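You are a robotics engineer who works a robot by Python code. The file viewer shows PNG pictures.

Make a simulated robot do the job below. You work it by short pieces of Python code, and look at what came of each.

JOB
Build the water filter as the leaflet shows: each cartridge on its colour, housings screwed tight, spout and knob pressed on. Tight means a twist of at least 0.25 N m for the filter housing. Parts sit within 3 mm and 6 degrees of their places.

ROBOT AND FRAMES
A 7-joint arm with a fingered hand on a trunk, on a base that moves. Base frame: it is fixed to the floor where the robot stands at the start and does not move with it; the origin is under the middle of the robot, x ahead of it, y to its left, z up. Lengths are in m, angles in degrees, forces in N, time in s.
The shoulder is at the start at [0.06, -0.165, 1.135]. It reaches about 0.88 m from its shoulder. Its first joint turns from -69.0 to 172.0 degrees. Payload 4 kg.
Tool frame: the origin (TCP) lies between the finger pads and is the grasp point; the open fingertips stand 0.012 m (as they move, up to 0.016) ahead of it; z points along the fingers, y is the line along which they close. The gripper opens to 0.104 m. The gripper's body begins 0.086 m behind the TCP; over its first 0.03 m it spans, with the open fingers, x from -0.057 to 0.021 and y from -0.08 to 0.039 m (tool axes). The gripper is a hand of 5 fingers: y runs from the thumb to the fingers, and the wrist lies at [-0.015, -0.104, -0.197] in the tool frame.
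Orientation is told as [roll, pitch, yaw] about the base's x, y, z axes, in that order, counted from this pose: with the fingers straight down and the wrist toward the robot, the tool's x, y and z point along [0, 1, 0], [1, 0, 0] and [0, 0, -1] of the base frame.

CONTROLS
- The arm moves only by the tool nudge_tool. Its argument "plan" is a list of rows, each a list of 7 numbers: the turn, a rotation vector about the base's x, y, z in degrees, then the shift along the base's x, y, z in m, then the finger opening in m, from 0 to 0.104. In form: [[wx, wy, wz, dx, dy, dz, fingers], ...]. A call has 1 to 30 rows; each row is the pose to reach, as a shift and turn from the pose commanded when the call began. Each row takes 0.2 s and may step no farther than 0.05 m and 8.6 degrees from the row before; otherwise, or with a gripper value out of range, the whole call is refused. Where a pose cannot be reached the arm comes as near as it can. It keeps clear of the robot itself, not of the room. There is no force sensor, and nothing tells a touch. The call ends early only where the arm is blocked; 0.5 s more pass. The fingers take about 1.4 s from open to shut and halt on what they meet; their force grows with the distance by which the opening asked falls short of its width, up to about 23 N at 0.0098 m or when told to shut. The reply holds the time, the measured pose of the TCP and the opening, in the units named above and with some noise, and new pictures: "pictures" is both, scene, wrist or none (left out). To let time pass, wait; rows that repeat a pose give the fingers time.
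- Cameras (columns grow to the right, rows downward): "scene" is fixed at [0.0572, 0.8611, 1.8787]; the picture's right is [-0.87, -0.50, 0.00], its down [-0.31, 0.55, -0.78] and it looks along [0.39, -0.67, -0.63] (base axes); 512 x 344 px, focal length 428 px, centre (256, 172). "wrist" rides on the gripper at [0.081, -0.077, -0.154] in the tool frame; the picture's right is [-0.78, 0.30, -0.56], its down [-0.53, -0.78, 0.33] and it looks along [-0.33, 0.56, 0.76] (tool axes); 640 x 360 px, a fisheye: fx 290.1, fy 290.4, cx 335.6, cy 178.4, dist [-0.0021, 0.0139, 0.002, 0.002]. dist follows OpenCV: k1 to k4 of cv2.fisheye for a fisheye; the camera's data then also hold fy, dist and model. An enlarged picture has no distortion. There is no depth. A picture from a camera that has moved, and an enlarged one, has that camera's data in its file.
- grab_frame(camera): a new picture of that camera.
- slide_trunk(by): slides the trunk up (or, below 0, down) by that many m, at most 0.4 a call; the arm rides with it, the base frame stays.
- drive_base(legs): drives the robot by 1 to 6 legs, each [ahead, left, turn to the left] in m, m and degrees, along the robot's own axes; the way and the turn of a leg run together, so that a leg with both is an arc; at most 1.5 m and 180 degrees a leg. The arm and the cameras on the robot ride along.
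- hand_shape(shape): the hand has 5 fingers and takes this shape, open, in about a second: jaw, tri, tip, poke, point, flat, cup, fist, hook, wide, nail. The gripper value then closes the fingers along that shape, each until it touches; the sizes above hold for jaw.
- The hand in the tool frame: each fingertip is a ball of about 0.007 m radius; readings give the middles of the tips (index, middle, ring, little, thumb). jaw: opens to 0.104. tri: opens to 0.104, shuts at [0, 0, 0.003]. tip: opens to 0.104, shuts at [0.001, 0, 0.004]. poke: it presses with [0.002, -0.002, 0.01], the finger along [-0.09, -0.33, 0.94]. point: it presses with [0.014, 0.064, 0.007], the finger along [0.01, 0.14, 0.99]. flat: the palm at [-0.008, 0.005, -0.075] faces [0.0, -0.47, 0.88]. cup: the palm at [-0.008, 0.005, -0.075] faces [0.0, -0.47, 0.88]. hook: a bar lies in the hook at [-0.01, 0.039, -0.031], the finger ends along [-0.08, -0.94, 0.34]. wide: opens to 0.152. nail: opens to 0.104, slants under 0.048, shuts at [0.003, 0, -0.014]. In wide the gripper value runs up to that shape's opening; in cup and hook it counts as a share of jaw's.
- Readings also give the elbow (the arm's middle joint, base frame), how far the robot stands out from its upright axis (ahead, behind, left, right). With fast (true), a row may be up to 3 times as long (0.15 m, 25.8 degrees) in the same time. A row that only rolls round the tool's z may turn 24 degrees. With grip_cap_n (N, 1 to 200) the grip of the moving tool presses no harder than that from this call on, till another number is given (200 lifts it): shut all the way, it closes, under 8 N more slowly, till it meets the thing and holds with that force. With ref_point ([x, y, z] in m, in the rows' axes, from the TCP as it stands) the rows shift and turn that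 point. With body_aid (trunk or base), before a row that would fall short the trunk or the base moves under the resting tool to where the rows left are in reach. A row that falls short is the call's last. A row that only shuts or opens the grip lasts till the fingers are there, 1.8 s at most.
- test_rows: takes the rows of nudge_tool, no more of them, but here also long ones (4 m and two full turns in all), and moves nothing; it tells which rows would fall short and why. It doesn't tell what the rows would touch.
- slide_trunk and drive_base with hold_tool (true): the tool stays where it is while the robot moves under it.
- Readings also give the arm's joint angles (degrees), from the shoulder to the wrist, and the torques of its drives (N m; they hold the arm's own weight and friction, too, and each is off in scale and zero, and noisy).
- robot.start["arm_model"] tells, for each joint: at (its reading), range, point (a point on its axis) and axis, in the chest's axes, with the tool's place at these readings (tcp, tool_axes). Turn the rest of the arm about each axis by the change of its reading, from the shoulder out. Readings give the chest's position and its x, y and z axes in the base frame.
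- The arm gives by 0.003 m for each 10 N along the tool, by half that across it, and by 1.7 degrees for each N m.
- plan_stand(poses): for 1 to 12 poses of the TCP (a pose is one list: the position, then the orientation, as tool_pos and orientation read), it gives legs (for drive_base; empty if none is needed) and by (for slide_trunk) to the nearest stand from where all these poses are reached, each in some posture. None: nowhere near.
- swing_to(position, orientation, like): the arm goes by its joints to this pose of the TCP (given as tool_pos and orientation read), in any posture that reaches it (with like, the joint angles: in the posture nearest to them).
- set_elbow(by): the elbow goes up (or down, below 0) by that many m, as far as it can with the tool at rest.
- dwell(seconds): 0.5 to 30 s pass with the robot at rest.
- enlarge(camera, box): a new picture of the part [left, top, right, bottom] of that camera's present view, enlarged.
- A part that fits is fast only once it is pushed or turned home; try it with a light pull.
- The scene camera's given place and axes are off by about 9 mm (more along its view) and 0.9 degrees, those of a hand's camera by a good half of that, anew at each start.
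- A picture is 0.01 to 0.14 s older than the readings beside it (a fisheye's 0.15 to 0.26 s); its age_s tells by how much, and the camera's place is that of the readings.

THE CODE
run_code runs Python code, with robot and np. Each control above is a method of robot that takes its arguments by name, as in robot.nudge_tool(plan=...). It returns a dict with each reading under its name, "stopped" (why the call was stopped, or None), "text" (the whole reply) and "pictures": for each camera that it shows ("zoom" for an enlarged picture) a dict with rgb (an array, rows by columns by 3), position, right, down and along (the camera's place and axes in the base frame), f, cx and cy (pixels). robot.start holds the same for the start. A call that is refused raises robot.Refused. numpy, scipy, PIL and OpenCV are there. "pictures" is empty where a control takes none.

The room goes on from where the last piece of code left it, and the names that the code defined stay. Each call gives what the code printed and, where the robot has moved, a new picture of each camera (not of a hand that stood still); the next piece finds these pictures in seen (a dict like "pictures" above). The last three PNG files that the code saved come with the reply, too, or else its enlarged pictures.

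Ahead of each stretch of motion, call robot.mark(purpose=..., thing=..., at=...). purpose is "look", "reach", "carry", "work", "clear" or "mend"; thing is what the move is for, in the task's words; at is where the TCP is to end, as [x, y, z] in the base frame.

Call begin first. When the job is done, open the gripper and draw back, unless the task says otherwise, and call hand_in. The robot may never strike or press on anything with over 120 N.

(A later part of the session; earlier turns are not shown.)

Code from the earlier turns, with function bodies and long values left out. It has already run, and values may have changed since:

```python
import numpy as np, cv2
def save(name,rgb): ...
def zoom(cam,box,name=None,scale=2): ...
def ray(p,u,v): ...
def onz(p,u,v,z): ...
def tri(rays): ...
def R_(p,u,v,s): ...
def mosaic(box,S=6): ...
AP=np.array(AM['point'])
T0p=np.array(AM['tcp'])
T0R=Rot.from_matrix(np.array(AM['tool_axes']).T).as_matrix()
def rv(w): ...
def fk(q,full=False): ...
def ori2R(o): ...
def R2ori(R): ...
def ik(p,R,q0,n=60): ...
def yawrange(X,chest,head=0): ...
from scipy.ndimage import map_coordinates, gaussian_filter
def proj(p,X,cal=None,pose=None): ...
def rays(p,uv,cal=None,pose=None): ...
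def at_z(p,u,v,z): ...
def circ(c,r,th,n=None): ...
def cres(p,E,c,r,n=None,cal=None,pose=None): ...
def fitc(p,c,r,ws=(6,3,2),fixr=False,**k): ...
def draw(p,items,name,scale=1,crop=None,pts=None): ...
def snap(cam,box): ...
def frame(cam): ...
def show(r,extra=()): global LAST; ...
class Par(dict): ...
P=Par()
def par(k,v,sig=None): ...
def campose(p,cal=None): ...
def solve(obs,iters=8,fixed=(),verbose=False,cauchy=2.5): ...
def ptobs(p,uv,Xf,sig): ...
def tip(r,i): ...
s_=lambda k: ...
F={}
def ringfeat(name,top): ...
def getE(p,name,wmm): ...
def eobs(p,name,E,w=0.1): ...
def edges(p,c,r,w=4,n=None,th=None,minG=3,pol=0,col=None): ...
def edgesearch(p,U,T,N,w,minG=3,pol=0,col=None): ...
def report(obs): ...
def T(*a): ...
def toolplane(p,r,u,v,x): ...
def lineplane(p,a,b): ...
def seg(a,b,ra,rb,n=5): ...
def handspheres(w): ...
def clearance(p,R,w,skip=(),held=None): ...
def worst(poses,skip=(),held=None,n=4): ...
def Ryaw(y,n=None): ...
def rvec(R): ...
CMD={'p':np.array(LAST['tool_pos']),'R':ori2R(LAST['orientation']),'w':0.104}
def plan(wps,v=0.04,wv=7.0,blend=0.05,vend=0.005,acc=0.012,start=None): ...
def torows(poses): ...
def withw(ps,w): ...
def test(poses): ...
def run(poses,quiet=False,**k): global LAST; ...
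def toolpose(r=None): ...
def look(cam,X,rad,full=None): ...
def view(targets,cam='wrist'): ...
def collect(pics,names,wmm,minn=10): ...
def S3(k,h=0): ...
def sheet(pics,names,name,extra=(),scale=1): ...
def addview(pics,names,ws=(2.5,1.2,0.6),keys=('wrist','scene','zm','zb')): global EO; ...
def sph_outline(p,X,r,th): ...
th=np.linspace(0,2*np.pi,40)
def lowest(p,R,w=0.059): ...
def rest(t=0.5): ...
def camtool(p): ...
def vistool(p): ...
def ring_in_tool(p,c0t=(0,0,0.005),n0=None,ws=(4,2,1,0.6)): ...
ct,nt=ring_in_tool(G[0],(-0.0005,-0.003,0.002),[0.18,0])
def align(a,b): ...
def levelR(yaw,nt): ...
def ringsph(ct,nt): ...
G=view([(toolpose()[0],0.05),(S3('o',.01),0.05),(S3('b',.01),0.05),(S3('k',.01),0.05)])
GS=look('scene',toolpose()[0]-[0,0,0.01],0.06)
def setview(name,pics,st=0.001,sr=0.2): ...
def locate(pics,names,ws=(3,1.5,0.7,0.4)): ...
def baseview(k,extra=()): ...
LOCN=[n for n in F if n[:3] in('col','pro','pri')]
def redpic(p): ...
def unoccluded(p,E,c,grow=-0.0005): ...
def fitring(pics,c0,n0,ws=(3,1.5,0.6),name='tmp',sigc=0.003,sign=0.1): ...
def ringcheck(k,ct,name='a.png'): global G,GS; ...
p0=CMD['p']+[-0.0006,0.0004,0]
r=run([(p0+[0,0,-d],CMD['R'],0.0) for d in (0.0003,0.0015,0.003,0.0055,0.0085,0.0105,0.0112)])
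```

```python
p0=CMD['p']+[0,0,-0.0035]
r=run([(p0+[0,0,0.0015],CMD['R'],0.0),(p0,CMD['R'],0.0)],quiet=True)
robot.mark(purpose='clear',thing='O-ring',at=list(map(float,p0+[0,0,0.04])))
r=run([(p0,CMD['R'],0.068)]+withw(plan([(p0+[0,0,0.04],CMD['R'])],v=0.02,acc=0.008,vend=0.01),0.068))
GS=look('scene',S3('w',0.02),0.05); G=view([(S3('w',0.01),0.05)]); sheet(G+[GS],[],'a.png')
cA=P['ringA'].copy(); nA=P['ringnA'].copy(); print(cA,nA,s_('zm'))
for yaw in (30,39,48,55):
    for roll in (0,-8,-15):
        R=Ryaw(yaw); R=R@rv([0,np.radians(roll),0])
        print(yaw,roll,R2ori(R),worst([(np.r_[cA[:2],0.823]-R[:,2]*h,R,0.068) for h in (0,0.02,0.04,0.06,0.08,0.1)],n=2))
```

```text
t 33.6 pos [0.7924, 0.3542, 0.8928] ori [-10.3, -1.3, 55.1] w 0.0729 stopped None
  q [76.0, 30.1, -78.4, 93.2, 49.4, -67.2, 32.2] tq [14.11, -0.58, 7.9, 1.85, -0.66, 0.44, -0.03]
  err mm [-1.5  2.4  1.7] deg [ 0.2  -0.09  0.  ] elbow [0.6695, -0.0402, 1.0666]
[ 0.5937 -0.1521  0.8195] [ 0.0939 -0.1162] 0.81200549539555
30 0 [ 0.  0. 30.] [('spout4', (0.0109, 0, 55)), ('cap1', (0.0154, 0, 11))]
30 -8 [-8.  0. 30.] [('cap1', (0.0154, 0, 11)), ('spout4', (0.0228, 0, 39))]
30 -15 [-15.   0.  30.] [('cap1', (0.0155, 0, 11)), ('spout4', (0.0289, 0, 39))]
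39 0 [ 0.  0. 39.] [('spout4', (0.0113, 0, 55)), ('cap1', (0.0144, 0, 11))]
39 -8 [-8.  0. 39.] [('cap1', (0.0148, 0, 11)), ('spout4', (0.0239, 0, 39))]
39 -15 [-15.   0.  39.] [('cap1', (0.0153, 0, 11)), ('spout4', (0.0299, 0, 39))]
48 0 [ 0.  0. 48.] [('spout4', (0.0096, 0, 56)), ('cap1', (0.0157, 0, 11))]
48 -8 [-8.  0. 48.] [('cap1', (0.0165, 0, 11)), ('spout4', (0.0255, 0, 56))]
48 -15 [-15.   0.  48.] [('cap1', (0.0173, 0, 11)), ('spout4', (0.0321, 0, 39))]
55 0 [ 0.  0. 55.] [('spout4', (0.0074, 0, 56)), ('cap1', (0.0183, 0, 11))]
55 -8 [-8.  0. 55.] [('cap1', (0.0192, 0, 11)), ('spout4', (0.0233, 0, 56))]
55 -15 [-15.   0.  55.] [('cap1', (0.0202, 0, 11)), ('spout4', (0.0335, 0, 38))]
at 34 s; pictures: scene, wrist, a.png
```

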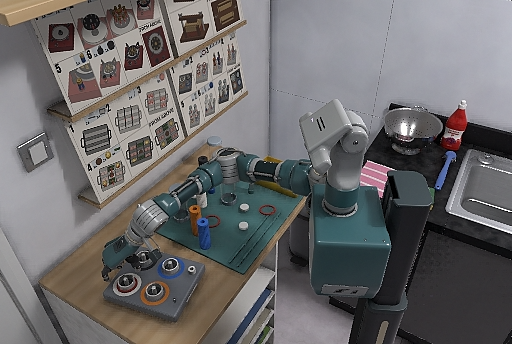

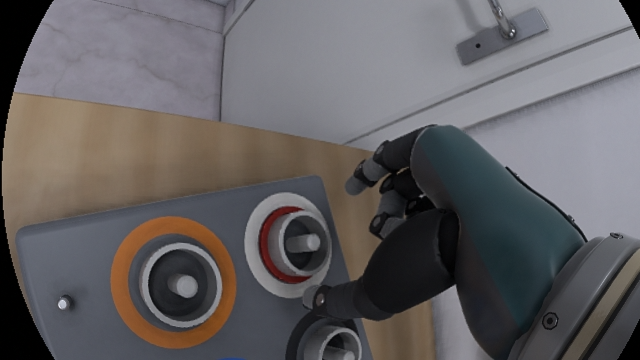

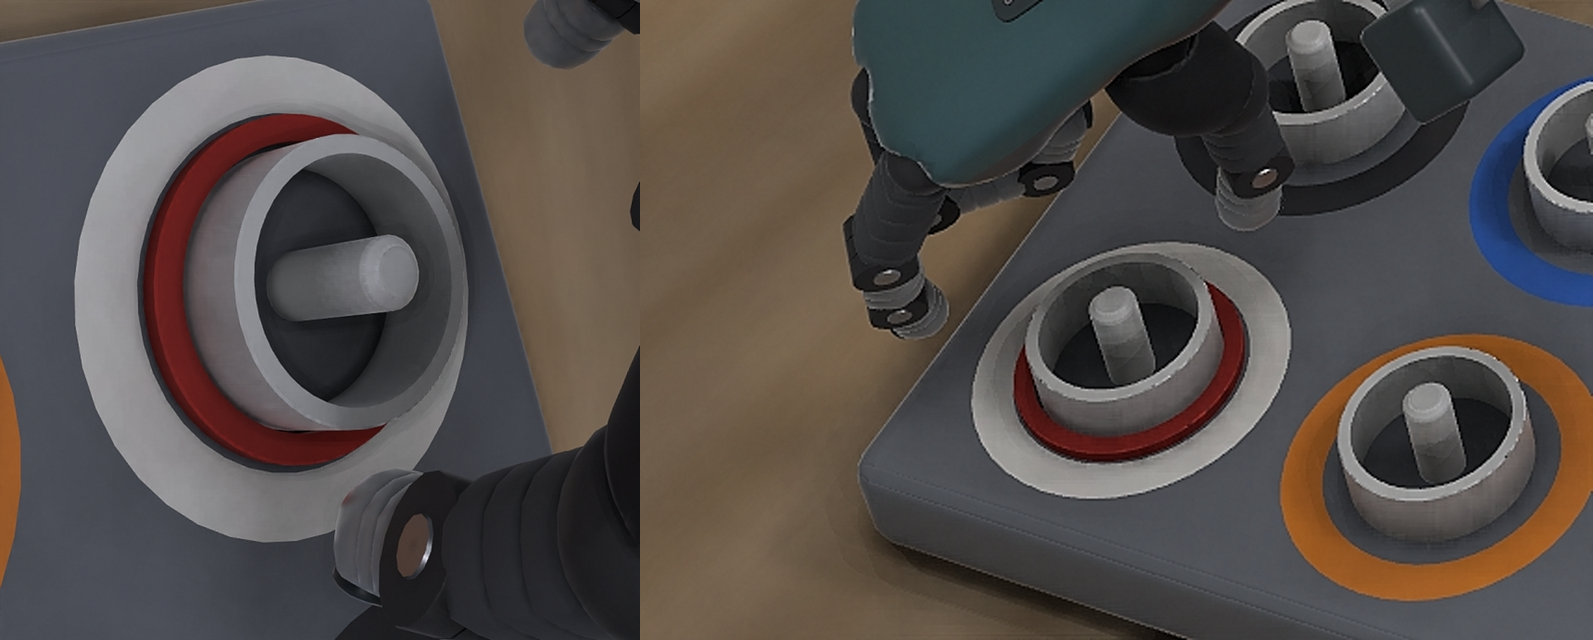

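```python
RA=Ryaw(36)@rv([np.radians(0),np.radians(-3),0]); RA=rv(-np.radians(1.5)*Ryaw(36)[:,0])@RA
print('thumb z - index z',(RA@[0,-.037,0]-RA@[0,.036,0])[2])
hi=-np.r_[nA,0]/np.linalg.norm(nA)
pgA=np.r_[cA[:2],s_('zm')+0.0112]+hi*0.0015
ph=pgA+[0,0,0.007]
ps=withw(plan([(np.array([0.68,0.27,0.95]),Ryaw(52)),(np.array([0.59,0.05,0.96]),Ryaw(45)),(ph+[-0.008,0.012,0.09],RA),(ph-[0,0,0.0015],RA)],blend=[0.08,0.1,0.05],v=0.045,vend=0.003),0.068)
print(worst(ps)); test(ps)
robot.mark(purpose='reach',thing='O-ring',at=list(map(float,pgA)))
assert worst(ps)[0][1][0]>0.008
r=run(ps+[ps[-1]]); print(r['fingertips'])
def ringlook(c,n,k='tmp',flat=False):
    global G,GS
    G=view([(c,0.05)]); GS=look('scene',c,0.05); vp,vR=vistool(G[0])
    c2,n2=fitring([G[0]],c,n,ws=(3,1.5,0.6),sigc=0.003,sign=(1e-4 if flat else 0.005))
    print('ring in tool',vR.T@(c2-vp),'ring-tool (base axes)',c2-vp,'read-cmd',(vp-CMD['p'])*1000)
    ims=[draw(G[0],[F[n][0]() for n in('tmpof','tmpin')],None,pts=np.vstack([sph_outline(G[0],vp+vR@np.array(LAST['fingertips'][i]),0.007 if i<4 else 0.008,th) for i in (0,4)])),draw(GS,[],None,640/344)[:640]]
    save('a.png',np.hstack(ims)); return c2-vp
d=ringlook(cA,nA)
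```

```text
thumb z - index z -0.0019109172264747394
[('cap1', (0.0168, 19, 11)), ('spout4', (0.0177, 19, 55)), ('colw', (0.0199, 0, 0)), ('spout3', (0.027, 19, 54))]
20 rows: would fall short: row 9, 10, 11, 12, 13, 14, 15, 16, 17, 18, 19, 20 (row 9: joint 4 at its end (1 is at the shoulder); short by 0.033 m and 1.0 degrees; another posture of the arm reaches the last pose; with body_aid the robot looks for a place from which the rows are in reach)
fingertips at the last pose, as now bent (base frame): [[0.626, -0.126, 0.827], [0.592, -0.158, 0.877], [0.598, -0.173, 0.886], [0.604, -0.182, 0.893], [0.557, -0.175, 0.824]]
t 35.8 pos [0.6269, 0.138, 0.9582] ori [0.0, 0.3, 47.7] w 0.0729 stopped None
  q [71.7, 72.0, -64.8, 144.0, 65.3, -74.4, 49.5] tq [7.14, 4.3, 5.99, -0.11, -0.52, 0.35, -0.08]
  err mm [ 34.1 288.9 129.5] deg [ 1.04  3.35 11.73] elbow [0.5769, -0.2656, 1.1051]
time_s: 35.8
tool_pos: [0.6269, 0.138, 0.9582]
orientation: [0.0, 0.3, 47.7]
width: 0.0729
shape: tip
fingertips: [[-0.0005, 0.0409, 0.0039], [-0.0093, -0.0045, -0.0468], [-0.0247, -0.0072, -0.0569], [-0.0364, -0.0083, -0.0622], [0.0004, -0.0424, 0.0045]]
joint angles: [71.7, 72.0, -64.8, 144.0, 65.3, -74.4, 49.5]
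joint torques: [7.14, 4.3, 5.99, -0.11, -0.52, 0.35, -0.08]
elbow: [0.5769, -0.2656, 1.1051]
out of reach, approached as far as the arm can: row 9 (row 9: joint 4 at its end (1 is at the shoulder); short by 0.033 m and 1.0 degrees)
joints allow a turn about the tool's z of: [0.0, -230.0]
trunk travel left (down, up): [-0.63, 0.28]
robot x, y, heading: [0.2112, 0.0987, 24.9]
stands out: [0.445, 0.24, 0.24, 0.553]
chest position: [0.2151, 0.0977, 1.1341]
chest axes: [[0.9075, 0.4199, -0.0021], [-0.4199, 0.9075, 0.0028], [0.0031, -0.0017, 1.0]]
Traceback (most recent call last):
  File "code42", line 11, in <module>
    r=run(ps+[ps[-1]]); print(r['fingertips'])
  File "code19", line 86, in run
    if r['stopped'] or 'short' in r['text']: print(r['text']); raise RuntimeError('stopped')
                                                               ^^^^^^^^^^^^^^^^^^^^^^^^^^^^^
RuntimeError: stopped
at 36 s; pictures: scene, wrist
```

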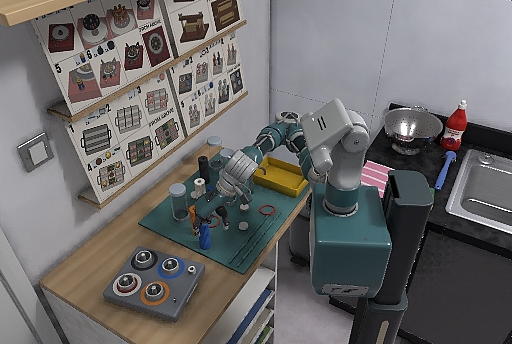

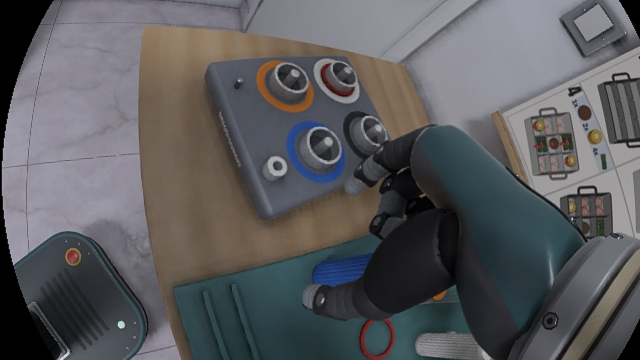

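```python
print(robot.test_rows(plan=[[0,0,0,0,0,0,0.068]])['text'])
p,R=toolpose(); print([np.round(p+R@np.array(t),3).tolist() for t in LAST['fingertips']])
print(ps[7][0],ps[8][0],R2ori(ps[8][1]))
SH=lambda: np.array(LAST['chest position'])+np.array(LAST['chest axes']).T@np.array([0.0595,-0.1604,0.0006])
W6=T0R.T@(AP[5]-T0p)
def wdist(p,R): return np.linalg.norm(p+R@W6-SH())
print(W6,wdist(p,R))
```

```text
every row is in reach
fingertips at the last pose, as now bent (base frame): [[0.655, 0.167, 0.952], [0.632, 0.128, 1.003], [0.641, 0.115, 1.012], [0.649, 0.107, 1.018], [0.598, 0.106, 0.952]]
[[0.655, 0.168, 0.954], [0.631, 0.129, 1.005], [0.641, 0.116, 1.015], [0.648, 0.108, 1.02], [0.598, 0.107, 0.954]]
[0.6292 0.1458 0.9556] [0.6143 0.106  0.9565] [-0.0658 -0.0249 46.7206]
[-0.015  -0.1045 -0.1972] 0.244516814697657
at 36 s; pictures: scene, wrist
```

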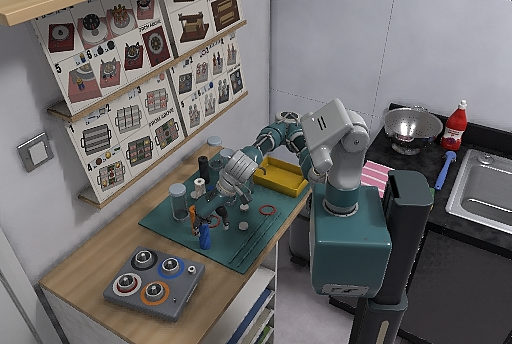

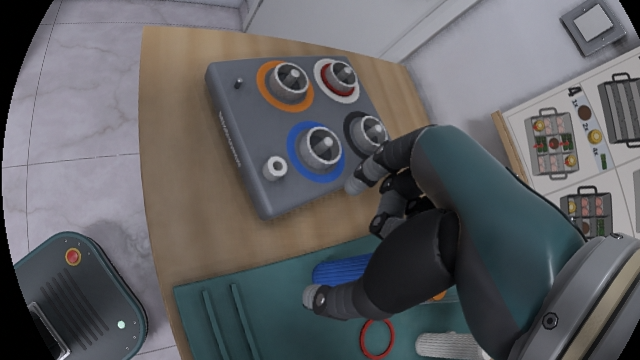

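```python
CMD.update(p=p-[0,0.001,0.002],R=R,w=0.068)
def check(ps,skip=(),held=None,minc=0.008,w=None):
    wc=worst([(a,b,c if w is None else w) for a,b,c in ps],skip=skip,held=held); d=[wdist(a,b) for a,b,c in ps]
    txt=robot.test_rows(plan=torows(ps[:30] if len(ps)<=30 else ps[::-1][::int(np.ceil(len(ps)/30))][::-1]))['text']
    print(len(ps),'rows; clear',wc[:3],'wrist dist %.3f..%.3f'%(min(d),max(d)),txt.split('\n')[0])
    assert wc[0][1][0]>minc,'too close'; assert txt.startswith('every row is in reach'),'reach'
def go(ps,skip=(),held=None,minc=0.008,w=None,**k):
    check(ps,skip,held,minc,w); return run(ps,**k)
def ringlook(c,n,k='tmp',flat=False):
    global G,GS
    G=view([(c,0.05)]); GS=look('scene',c,0.05); vp,vR=vistool(G[0])
    c2,n2=fitring([G[0]],c,n,ws=(3,1.5,0.6),sigc=0.003,sign=(1e-4 if flat else 0.005))
    print('ring in tool',vR.T@(c2-vp),'ring-tool (base axes)',c2-vp,'read-cmd',(vp-CMD['p'])*1000)
    ims=[draw(G[0],[F[n][0]() for n in('tmpof','tmpin')],None,pts=np.vstack([sph_outline(G[0],vp+vR@np.array(LAST['fingertips'][i]),0.007 if i<4 else 0.008,th) for i in (0,4)])),draw(GS,[],None,640/344)[:640]]
    save('a.png',np.hstack(ims)); return c2-vp
ps=withw(plan([(np.array([0.68,0.06,0.965]),Ryaw(47)),(np.array([0.675,-0.06,0.965]),Ryaw(44)),(ph+[0.004,0.008,0.075],RA),(ph-[0,0,0.0015],RA)],blend=[0.05,0.06,0.04],v=0.04,vend=0.003),0.068)
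r=go(ps); print(r['fingertips'])
d=ringlook(cA,nA)
```

```text
15 rows; clear [('cap1', (0.0168, 14, 11)), ('spout4', (0.0177, 14, 55)), ('spout3', (0.027, 14, 54))] wrist dist 0.247..0.289 every row is in reach
t 39.8 pos [0.5938, -0.1506, 0.8283] ori [-2.9, -1.7, 36.2] w 0.0729 stopped None
  q [74.8, 130.9, -110.6, 137.1, 69.4, -22.4, -1.0] tq [-2.25, 3.8, 5.69, 2.29, -0.04, 0.57, -0.01]
  err mm [ 1.   0.3 -0.4] deg [ 0.2 -0.1  0.2] elbow [0.2656, -0.3558, 1.1828]
[[-0.0005, 0.0409, 0.0039], [-0.0093, -0.0045, -0.0468], [-0.0247, -0.0072, -0.0569], [-0.0364, -0.0083, -0.0622], [0.0004, -0.0424, 0.0045]]
[25, 25, 30, 30] {'v19': (4, 0.088)}
[ 0.5937 -0.1514  0.8196] [ 0.097  -0.1168] [0.0002 0.0001 0.0003]
ring in tool [-0.0012 -0.0005  0.0097] ring-tool (base axes) [ 0.0008 -0.0015 -0.0096] read-cmd [0.1444 0.9952 0.5495]
at 40 s; pictures: scene, wrist, a.png
```

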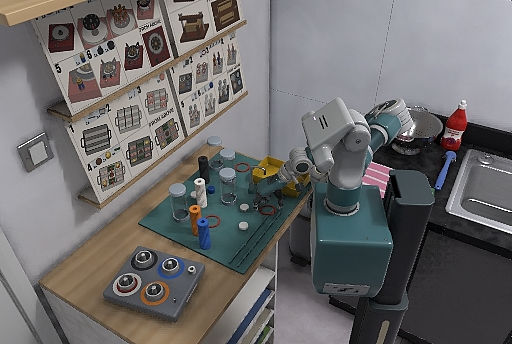

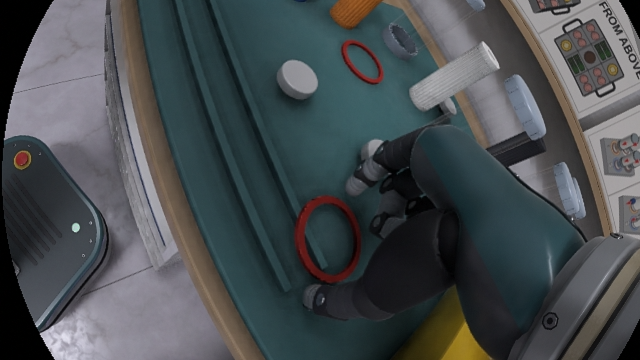

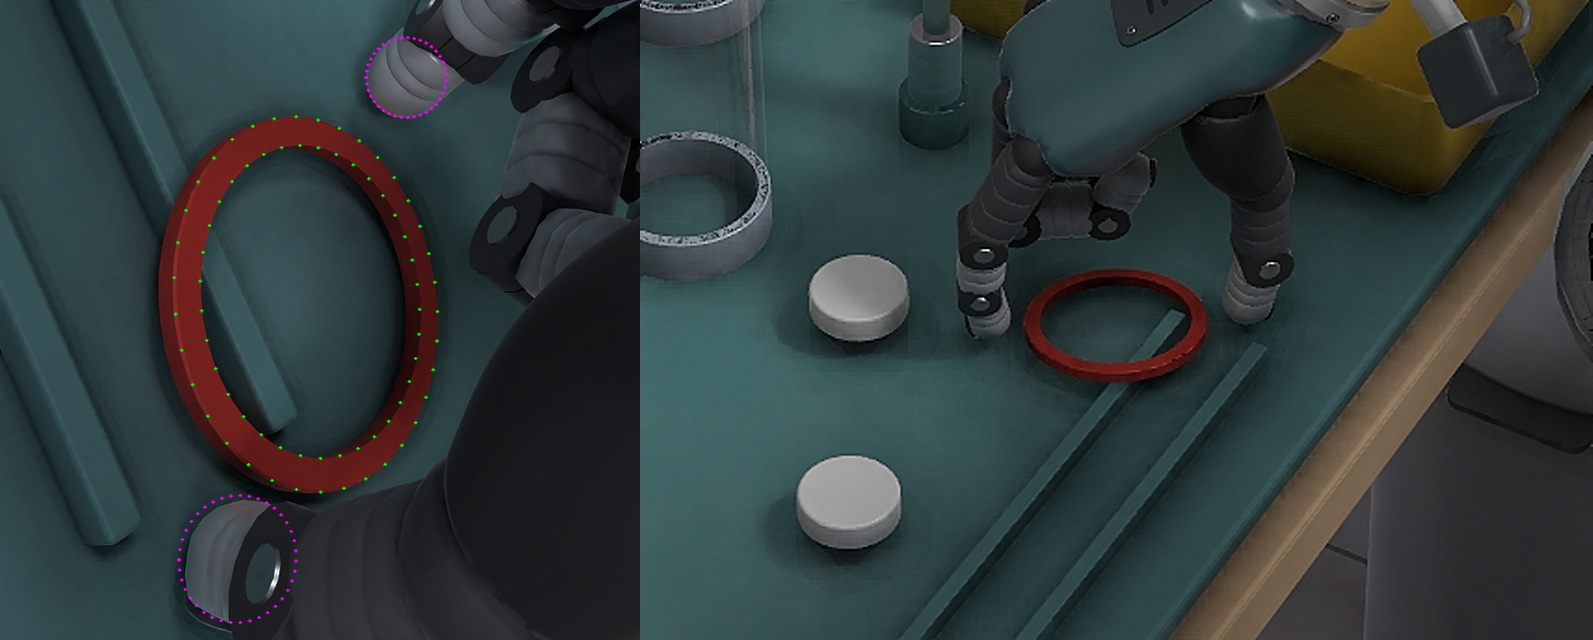

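```python
Rg=rv(np.radians(0.7)*Ryaw(36)[:,0])@CMD['R']; p=CMD['p']+[-0.0003,-0.0003,-0.0063]
r=run([(p+[0,0,0.003],Rg,0.068),(p,Rg,0.068),(p,Rg,0.068),(p,Rg,0.0)],grip_cap_n=5); print(r['fingertips'])
def ring_in_tool(c0t,n0,name='a.png',ws=(4,2,1,0.6)):
    global G,GS
    G=view([(toolpose()[0],0.05)]); GS=look('scene',toolpose()[0],0.05); vp,vR=vistool(G[0])
    c,n=fitring(G,vp+vR@np.array(c0t),n0,ws=ws,sigc=0.004); nn=rv([-n[1],n[0],0])[:,2]
    ct=vR.T@(c-vp); nt=vR.T@nn; print('ring top centre in tool',ct,'normal',nt); sheet(G+[GS],['tmpof','tmpin'],name); return ct,nt
ct,nt=ring_in_tool((0,-0.002,0.003),nA)
```

```text
t 42.0 pos [0.5926, -0.1503, 0.8218] ori [-2.8, -1.0, 36.1] w 0.056 stopped None
  q [76.1, 130.4, -111.6, 136.8, 68.7, -23.7, -0.7] tq [-2.64, 4.03, 5.55, 2.55, 0.15, 0.63, -0.06]
  err mm [ 0.1  0.9 -0.6] deg [ 0.28 -0.04  0.1 ] elbow [0.2661, -0.3557, 1.1791]
[[0.0004, 0.0281, 0.0044], [-0.0095, -0.0051, -0.0492], [-0.0242, -0.0072, -0.0573], [-0.036, -0.0082, -0.0631], [0.0005, -0.0407, 0.0028]]
[18, 21, 20, 21] {'v20': (4, 0.071)}
[ 0.5885 -0.1554  0.8193] [ 0.0859 -0.1357] [0.0006 0.0001 0.0009]
ring top centre in tool [-0.0009 -0.0064  0.0029] normal [-0.207   0.0047 -0.9783]
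at 42 s; pictures: scene, wrist, a.png
```

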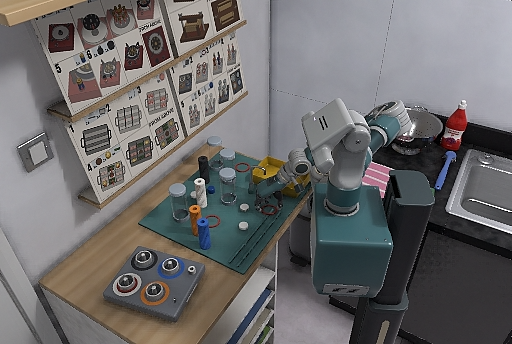

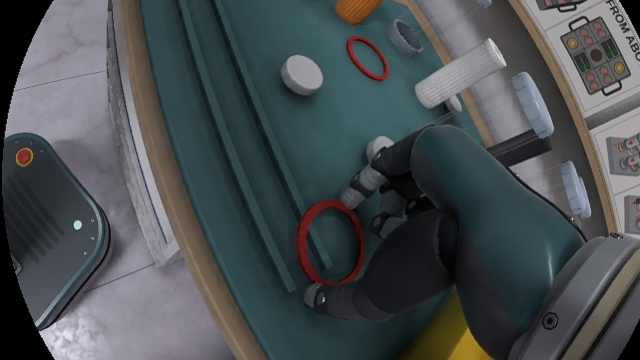

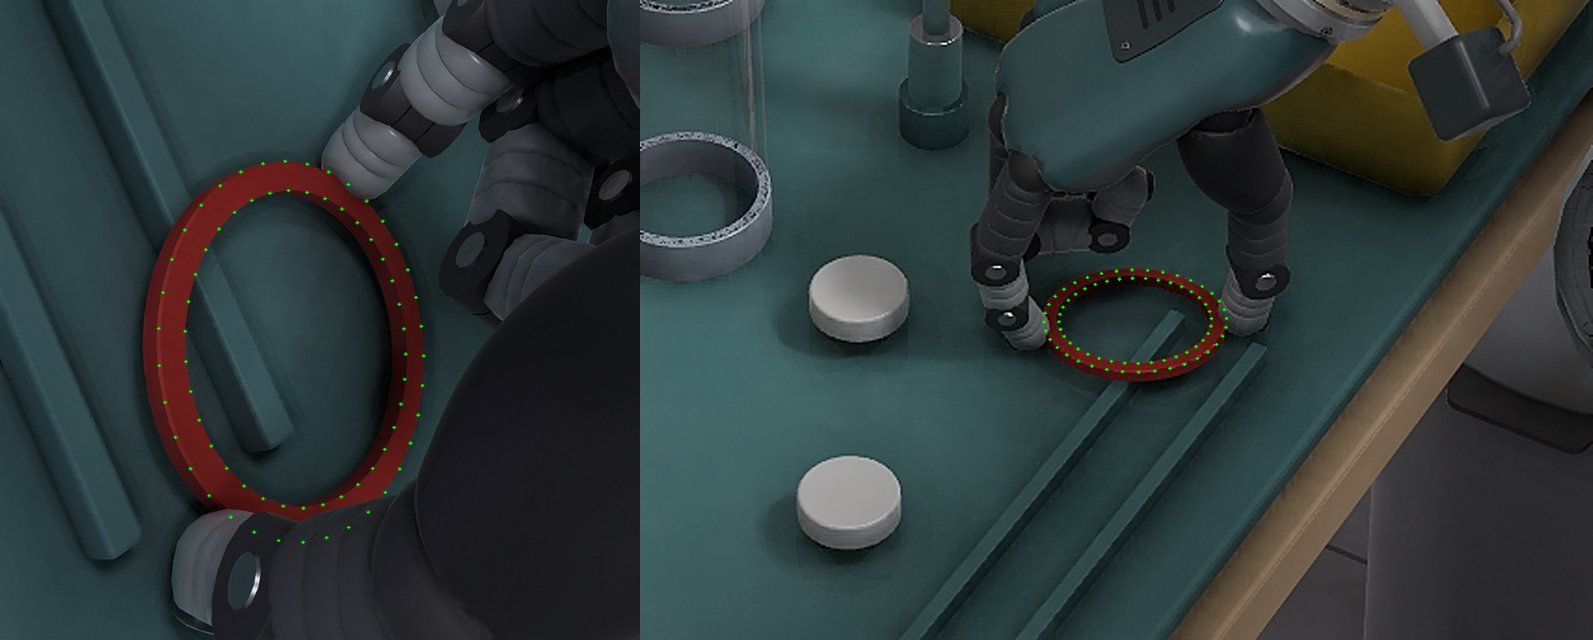

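```python
ct=ct+[0,0.001,0]
Rp=levelR(50,nt); ph=S3('k',s_('hcol')+0.0034+0.004)-Rp@ct
robot.mark(purpose='carry',thing='O-ring',at=list(map(float,ph-[0,0,0.016])))
p0=CMD['p'].copy()
lift=[(p0+[0,0,h],CMD['R']) for h in (0.002,0.006)]
ps=withw(lift+plan([(p0+[0.006,0.006,0.08],CMD['R']),(np.array([0.68,-0.06,0.97]),Ryaw(44)),(np.array([0.70,0.08,0.97]),levelR(48,nt*[.3,1,1])),(ph+[-0.01,-0.02,0.07],Rp),(ph,Rp)],blend=[0.04,0.06,0.08,0.04],v=0.04,acc=0.009,start=lift[-1],vend=0.003),0.0)
r=go(ps+[ps[-1]],held=ringsph(ct,nt),skip=['colk'],w=0.056)
c,n=ringcheck('k',ct)
```

```text
24 rows; clear [('spout4', (0.0176, 0, 55)), ('cap1', (0.0211, 0, 11)), ('spout3', (0.0271, 1, 54))] wrist dist 0.263..0.453 every row is in reach
t 47.7 pos [0.8127, 0.2595, 0.8705] ori [-11.8, -0.3, 49.9] w 0.0554 stopped None
  q [69.8, 42.5, -74.8, 101.5, 46.2, -68.0, 32.3] tq [12.87, 2.39, 7.91, 2.96, -0.51, 0.44, -0.01]
  err mm [ 1.4 -0.4  1.4] deg [ 0.11  0.09 -0.13] elbow [0.654, -0.113, 1.0491]
{'v21': (20, 0.044)}
v21 [ 0.0021  0.0001 -0.002   0.0001  0.0014  0.0007] [0.0002 0.0002 0.0001 0.001  0.0011 0.0004]
[17, 24, 21, 23] {'v21': (4, 0.115)}
[0.8099 0.2548 0.8657] [-0.0169 -0.0177] [0.0006 0.0001 0.0006]
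[17, 24, 21, 23, 20, 29, 24, 15] {'v21': (4, 0.143), 's': (4, 0.398)}
[0.8091 0.2548 0.8666] [-0.0104 -0.0109] [0.0003 0.0001 0.0003]
offset mm [ 0.1827 -0.0057] bottom above rim 0.004133792826588566 in tool [-0.0007 -0.0074  0.002 ] true-cmd [ 1.688   1.2592 -0.6995]
at 48 s; pictures: scene, wrist, a.png
```

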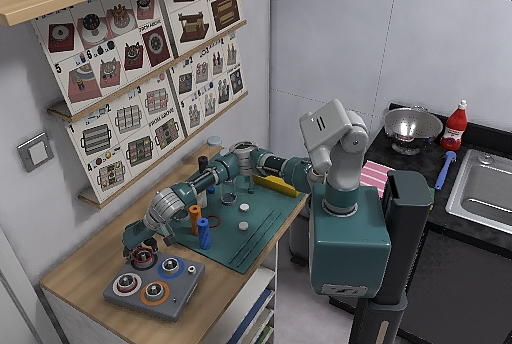

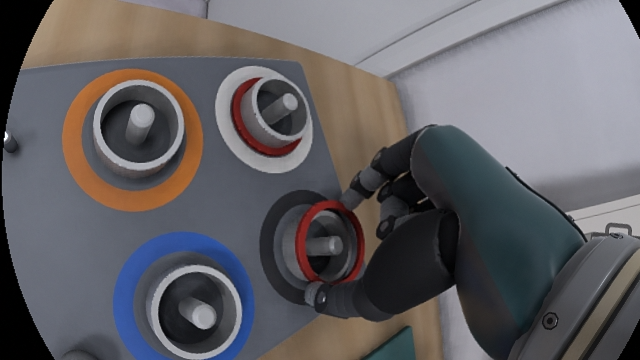

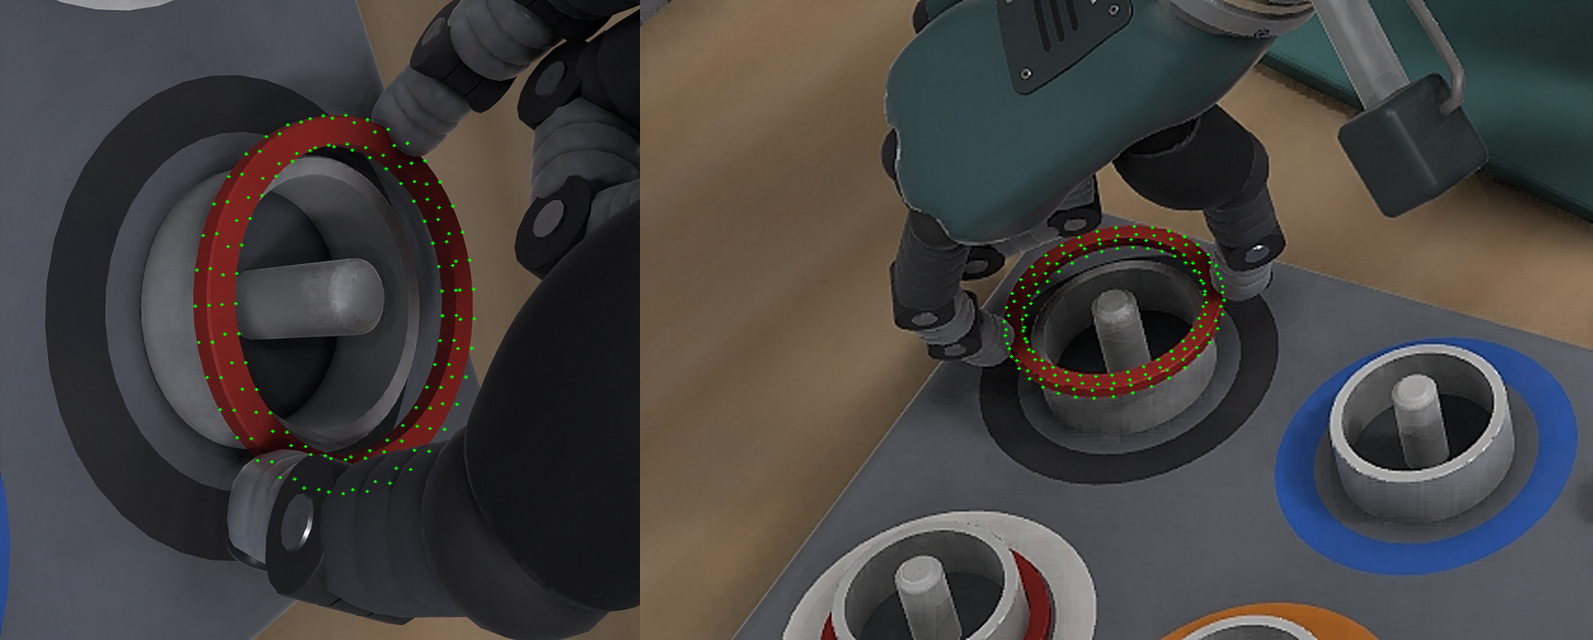

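```python
p0=CMD['p'].copy()
r=run([(p0+[0,0,-d],CMD['R'],0.0) for d in (0.0015,0.003,0.0045,0.0062,0.009,0.012,0.0145,0.0155)]); print(r['fingertips'])
c,n=ringcheck('k',np.array([-0.0007,-0.0068,0.0028]))
```

```text
t 49.4 pos [0.8113, 0.2598, 0.8577] ori [-11.9, -0.4, 49.8] w 0.0554 stopped None
  q [68.6, 42.2, -75.1, 100.8, 44.8, -66.8, 32.5] tq [10.58, 1.67, 5.91, 1.0, -0.23, 0.2, -0.06]
  err mm [-0.  -0.1  4.1] deg [ 0.13 -0.05 -0.23] elbow [0.6513, -0.1142, 1.0433]
[[-0.0004, 0.0264, 0.0048], [-0.0087, -0.0027, -0.0569], [-0.0244, -0.0048, -0.0636], [-0.0356, -0.006, -0.0688], [0.0005, -0.0407, 0.0028]]
{'v22': (20, 0.047)}
v22 [ 0.0012 -0.0003 -0.0003 -0.0019  0.0001 -0.0003] [0.0001 0.0002 0.0001 0.001  0.001  0.0004]
[8] {'v22': (1, 0.232)}
[0.8084 0.2555 0.8559] [ 0.0598 -0.04  ] [0.0026 0.001  0.0024]
[6, 5] {'v22': (1, 0.172), 's': (1, 0.257)}
[0.8084 0.2555 0.8556] [ 0.0747 -0.093 ] [0.0011 0.001  0.0021]
offset mm [-0.612   0.6648] bottom above rim -0.006845990644901524 in tool [ 0.0011 -0.0062  0.0035] true-cmd [1.2789 0.1105 5.7039]
at 49 s; pictures: scene, wrist, a.png
```

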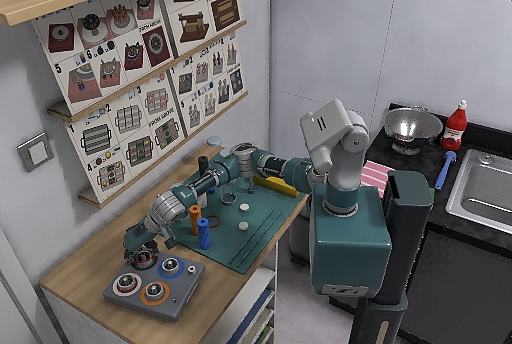

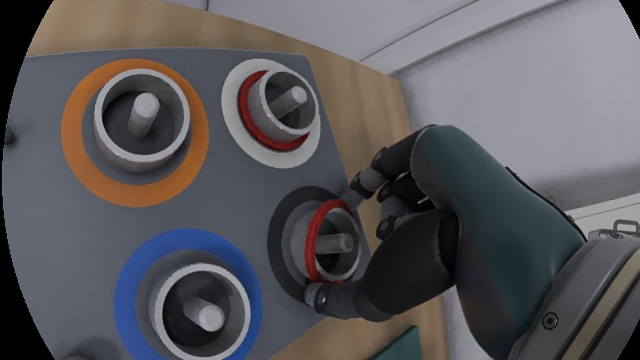

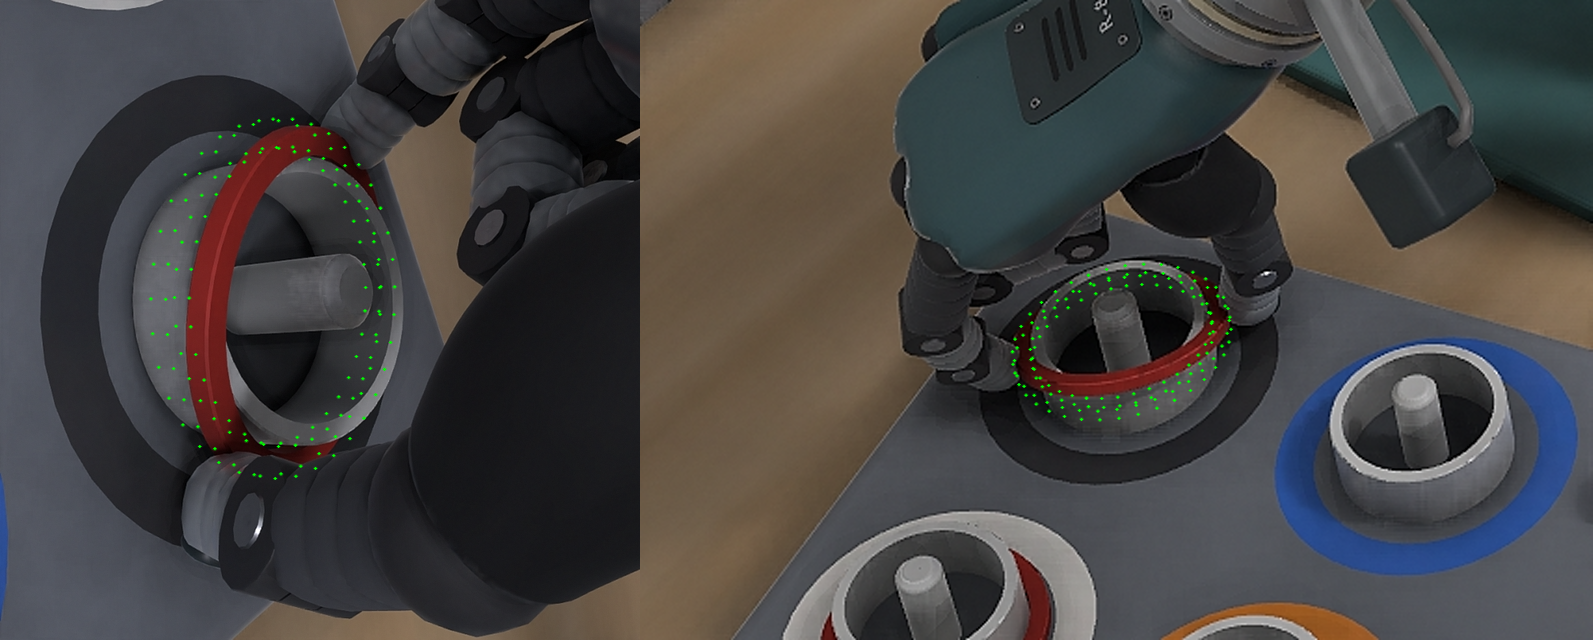

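```python
vp,vR=vistool(G[0]); xh=np.r_[vR[:2,0],0]; xh/=np.linalg.norm(xh)
c,n=fitring([G[0],GS],vp+vR@np.array([-0.001,-0.007,0.003]),-xh[:2]*0.33,ws=(4,2.5,1.5,0.8),sigc=0.002,sign=0.08)
nn=rv([-n[1],n[0],0])[:,2]; ct=vR.T@(c-vp); nt=vR.T@nn
off=np.r_[c[:2]-P['Sk'],0]; print('tilt',np.degrees(np.linalg.norm(n)),'offset along tool x,y',off@xh*1000,off@np.cross(xh,[0,0,1])*1000,'ct',ct,'nt',nt,'height top centre',c[2]-s_('zb'))
sheet(G[:1]+[GS],['tmpof','tmpin','tmpon','tmpif'],'a.png')
```

```text
[5, 21, 22, 6, 26, 26] {'v22': (3, 0.18), 's': (3, 0.288)}
[0.8097 0.2535 0.8571] [ 0.2233 -0.2217] [0.0004 0.0001 0.0004]
tilt 18.032461965871345 offset along tool x,y -1.4142935199668496 -0.46413986563071374 ct [-0.0015 -0.0068  0.0026] nt [-0.4979 -0.0187 -0.867 ] height top centre 0.015487706376112631
at 49 s; pictures: a.png
```

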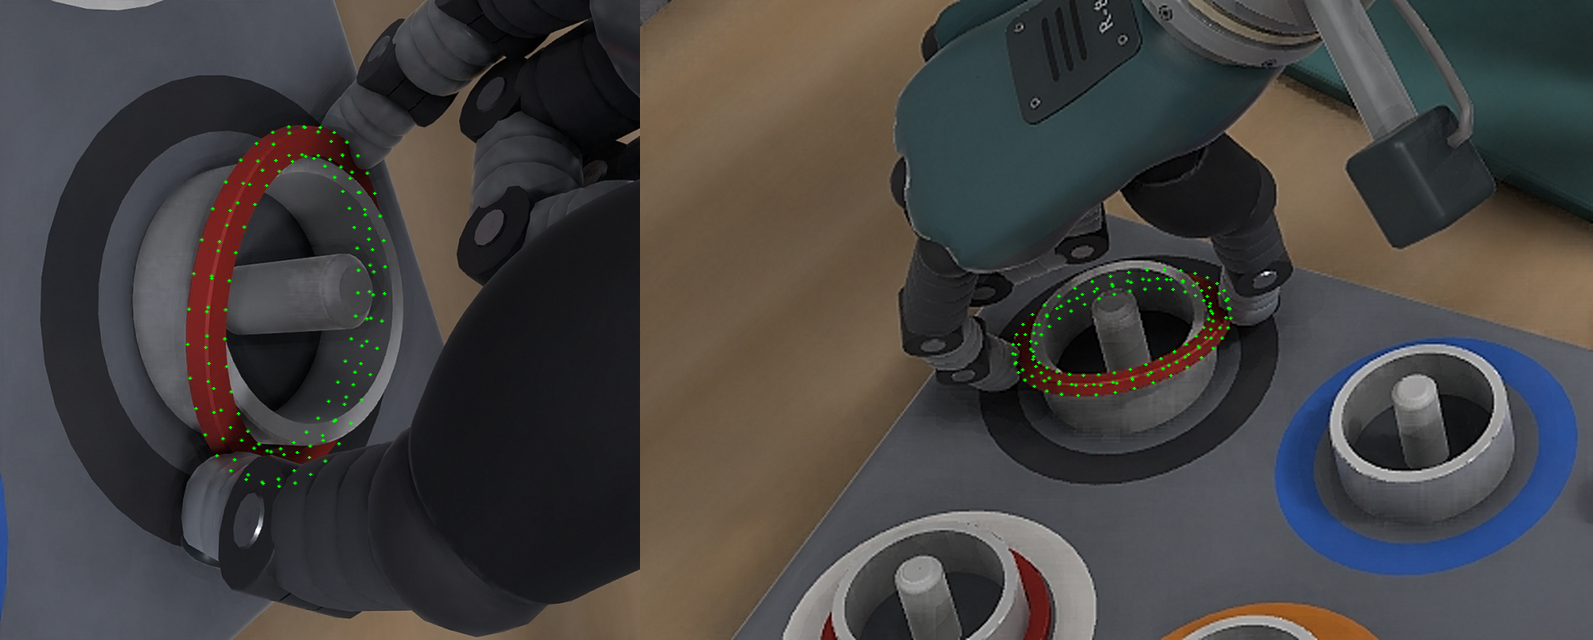

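```python
robot.mark(purpose='mend',thing='O-ring',at=[float(P['Sk'][0]),float(P['Sk'][1]),0.853])
ndes=rv(np.cross([0,0,1],-xh)*np.radians(4))[:,2]
Rd=align(vR@nt,ndes)@vR
cd=S3('k',0.0175+0.0034+0.0)+xh*0.0002
pd=cd-Rd@ct; e=np.array([0.0015,0.0007,0.0])
Rc=Rd@vR.T@CMD['R']; print(R2ori(Rc),pd-e-CMD['p'])
p0=CMD['p']+[0,0,0.004]
ps=[(p0,CMD['R'],0.0)]+withw(plan([(pd-e,Rc)],v=0.006,wv=3.5,acc=0.003,vend=0.002,start=(p0,CMD['R'])),0.0)
r=go(ps+[ps[-1]],skip=['colk'],w=0.056)
def ringcheck(k,ct,nt=None,name='a.png',ws=(2,1,0.6)):
    global G,GS,vp,vR
    G=baseview(k); GS=look('scene',S3(k,0.02),0.05)
    locate(G,[n for n in LOCN if n[:3]!='col' or n[-1]!=k]); vp,vR=vistool(G[0])
    n0=[0,0] if nt is None else (vR@nt)[:2]
    c,n=fitring([G[0]],vp+vR@ct,n0,ws=ws,sigc=0.002); print('wrist only offset',(c[:2]-P['S'+k])*1000); c,n=fitring([G[0],GS],c,n,ws=(1.2,0.8,0.6))
    off=np.r_[c[:2]-P['S'+k],0]; xh=np.r_[vR[:2,0],0]; xh/=np.linalg.norm(xh)
    print('offset mm',off[:2]*1000,'in tool x,y',off@xh*1000,off@np.cross(xh,[0,0,1])*1000,'tilt',np.degrees(np.linalg.norm(n)),'bottom above rim',c[2]-0.0034-s_('zb')-s_('hcol'),'in tool',vR.T@(c-vp),'true-cmd',(vp-CMD['p'])*1000)
    sheet(G[:1]+[GS],['tmpof','tmpin','tmpon','tmpif'],name); return c,n
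c,n=ringcheck('k',ct,nt)
```

```text
[-25.9145   1.2196  50.0124] [-0.0015  0.0012  0.0104]
8 rows; clear [('colw', (0.0253, 7, 3)), ('colb', (0.0348, 7, 21)), ('colo', (0.0839, 6, 26))] wrist dist 0.442..0.451 every row is in reach
t 51.1 pos [0.8113, 0.2616, 0.8649] ori [-25.7, 1.1, 50.0] w 0.0545 stopped None
  q [71.1, 37.9, -79.7, 103.2, 34.2, -77.2, 33.5] tq [12.95, 0.89, 7.4, 2.59, -0.95, 0.15, -0.01]
  err mm [1.5 0.6 0.9] deg [ 0.23  0.09 -0.02] elbow [0.6579, -0.0888, 1.0474]
{'v23': (18, 0.053)}
v23 [ 0.0021 -0.0005  0.0016  0.0051  0.0058  0.0005] [0.0001 0.0001 0.0001 0.0008 0.0008 0.0004]
[23, 19, 22] {'v23': (3, 0.074)}
[0.8058 0.2542 0.8647] [ 0.0272 -0.0361] [0.0009 0.0001 0.0007]
wrist only offset [-3.1865 -0.5827]
[4, 24, 19, 22, 28, 27] {'v23': (4, 0.144), 's': (2, 0.178)}
[0.8088 0.2538 0.8624] [ 0.0134 -0.0337] [0.0004 0.0001 0.0003]
offset mm [-0.1154 -1.0028] in tool x,y -0.5456390149724368 -0.8492704390337429 tilt 2.0780874213656135 bottom above rim -3.8787845111555586e-05 in tool [-0.0011 -0.0073  0.0032] true-cmd [ 1.9073 -0.1421  0.6821]
at 51 s; pictures: scene, wrist, a.png
```

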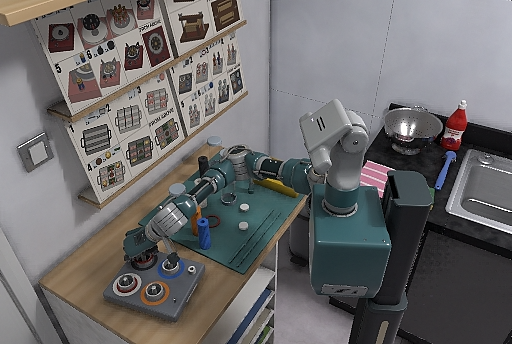

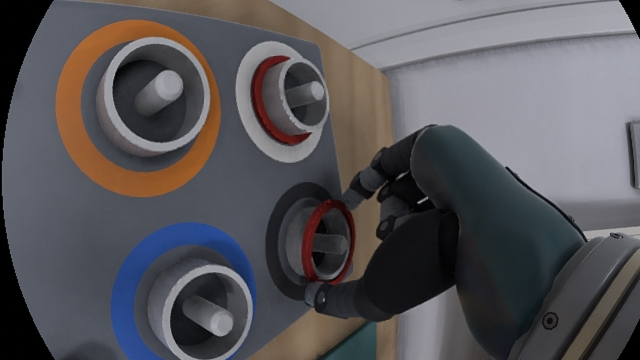

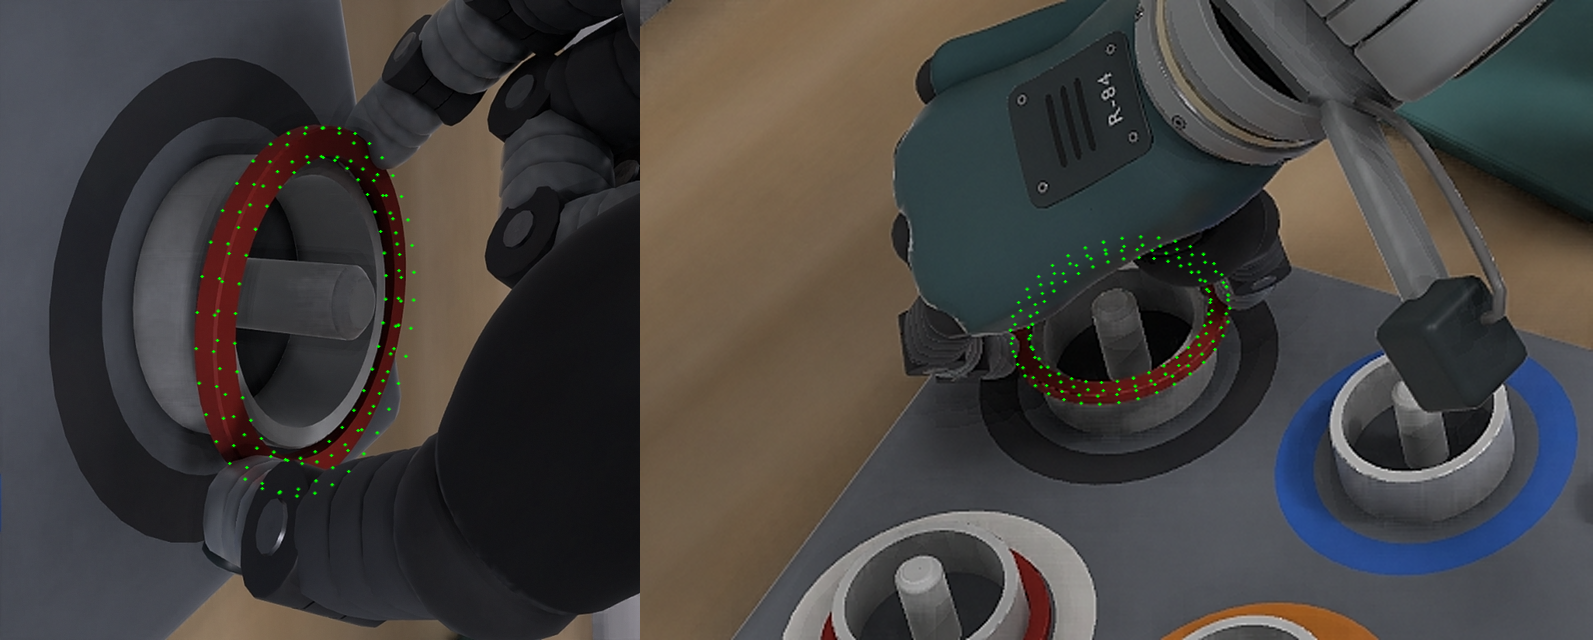

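```python
def fitring(pics,c0,n0,ws=(3,1.5,0.6),name='tmp',sigc=0.003,sign=0.1,arcs=('of','on','if','in')):
    par(name,c0,sigc); par(name+'n',n0,sign); ringfeat(name,lambda:(P[name],P[name+'n'])); nm=[name+s for s in arcs]
    pics=[redpic(p) for p in pics]
    for w in ws:
        N=collect(pics,nm,w,4); sd=solve(N,fixed=[k for k in P if k not in(name,name+'n')],cauchy=2.5)
    print([(f.name[3:],len(f.E),round(float(np.median(f())*f.sig*1000),2)) for f in N],end=' '); print(P[name],P[name+'n'],sd[name]); return P[name].copy(),P[name+'n'].copy()
c,n=fitring([G[0],GS],c,[0.04,-0.05],ws=(2.5,1.5,0.8),arcs=('of','on','in'))
off=np.r_[c[:2]-P['Sk'],0]; print('offset tool x,y',off@xh*1000,off@np.cross(xh,[0,0,1])*1000,'tilt',np.degrees(np.linalg.norm(n)),'bottom above rim',c[2]-0.0034-s_('zb')-s_('hcol'),vR.T@(c-vp))
Z=look('wrist',c,0.033); Z['view']=G[0]['view']
draw(Z,[F[k][0]() for k in ('tmpof','tmpin','colok')],'a.png',2); 
save('b.png',(redpic(Z)['_g'][...,0]*2.5).astype(np.uint8))
```

```text
[('of', 15, 0.0), ('on', 24, 0.2), ('in', 23, -0.15), ('on', 28, 0.14), ('in', 27, -0.24)] [0.809  0.2539 0.8615] [ 0.0446 -0.0657] [0.0004 0.0001 0.0003]
offset tool x,y -0.5468838790465268 -0.6583634347532247 tilt 4.548608280908195 bottom above rim -0.0009481356956469802 [-0.0007 -0.0071  0.004 ]
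at 51 s; pictures: a.png, b.png
```

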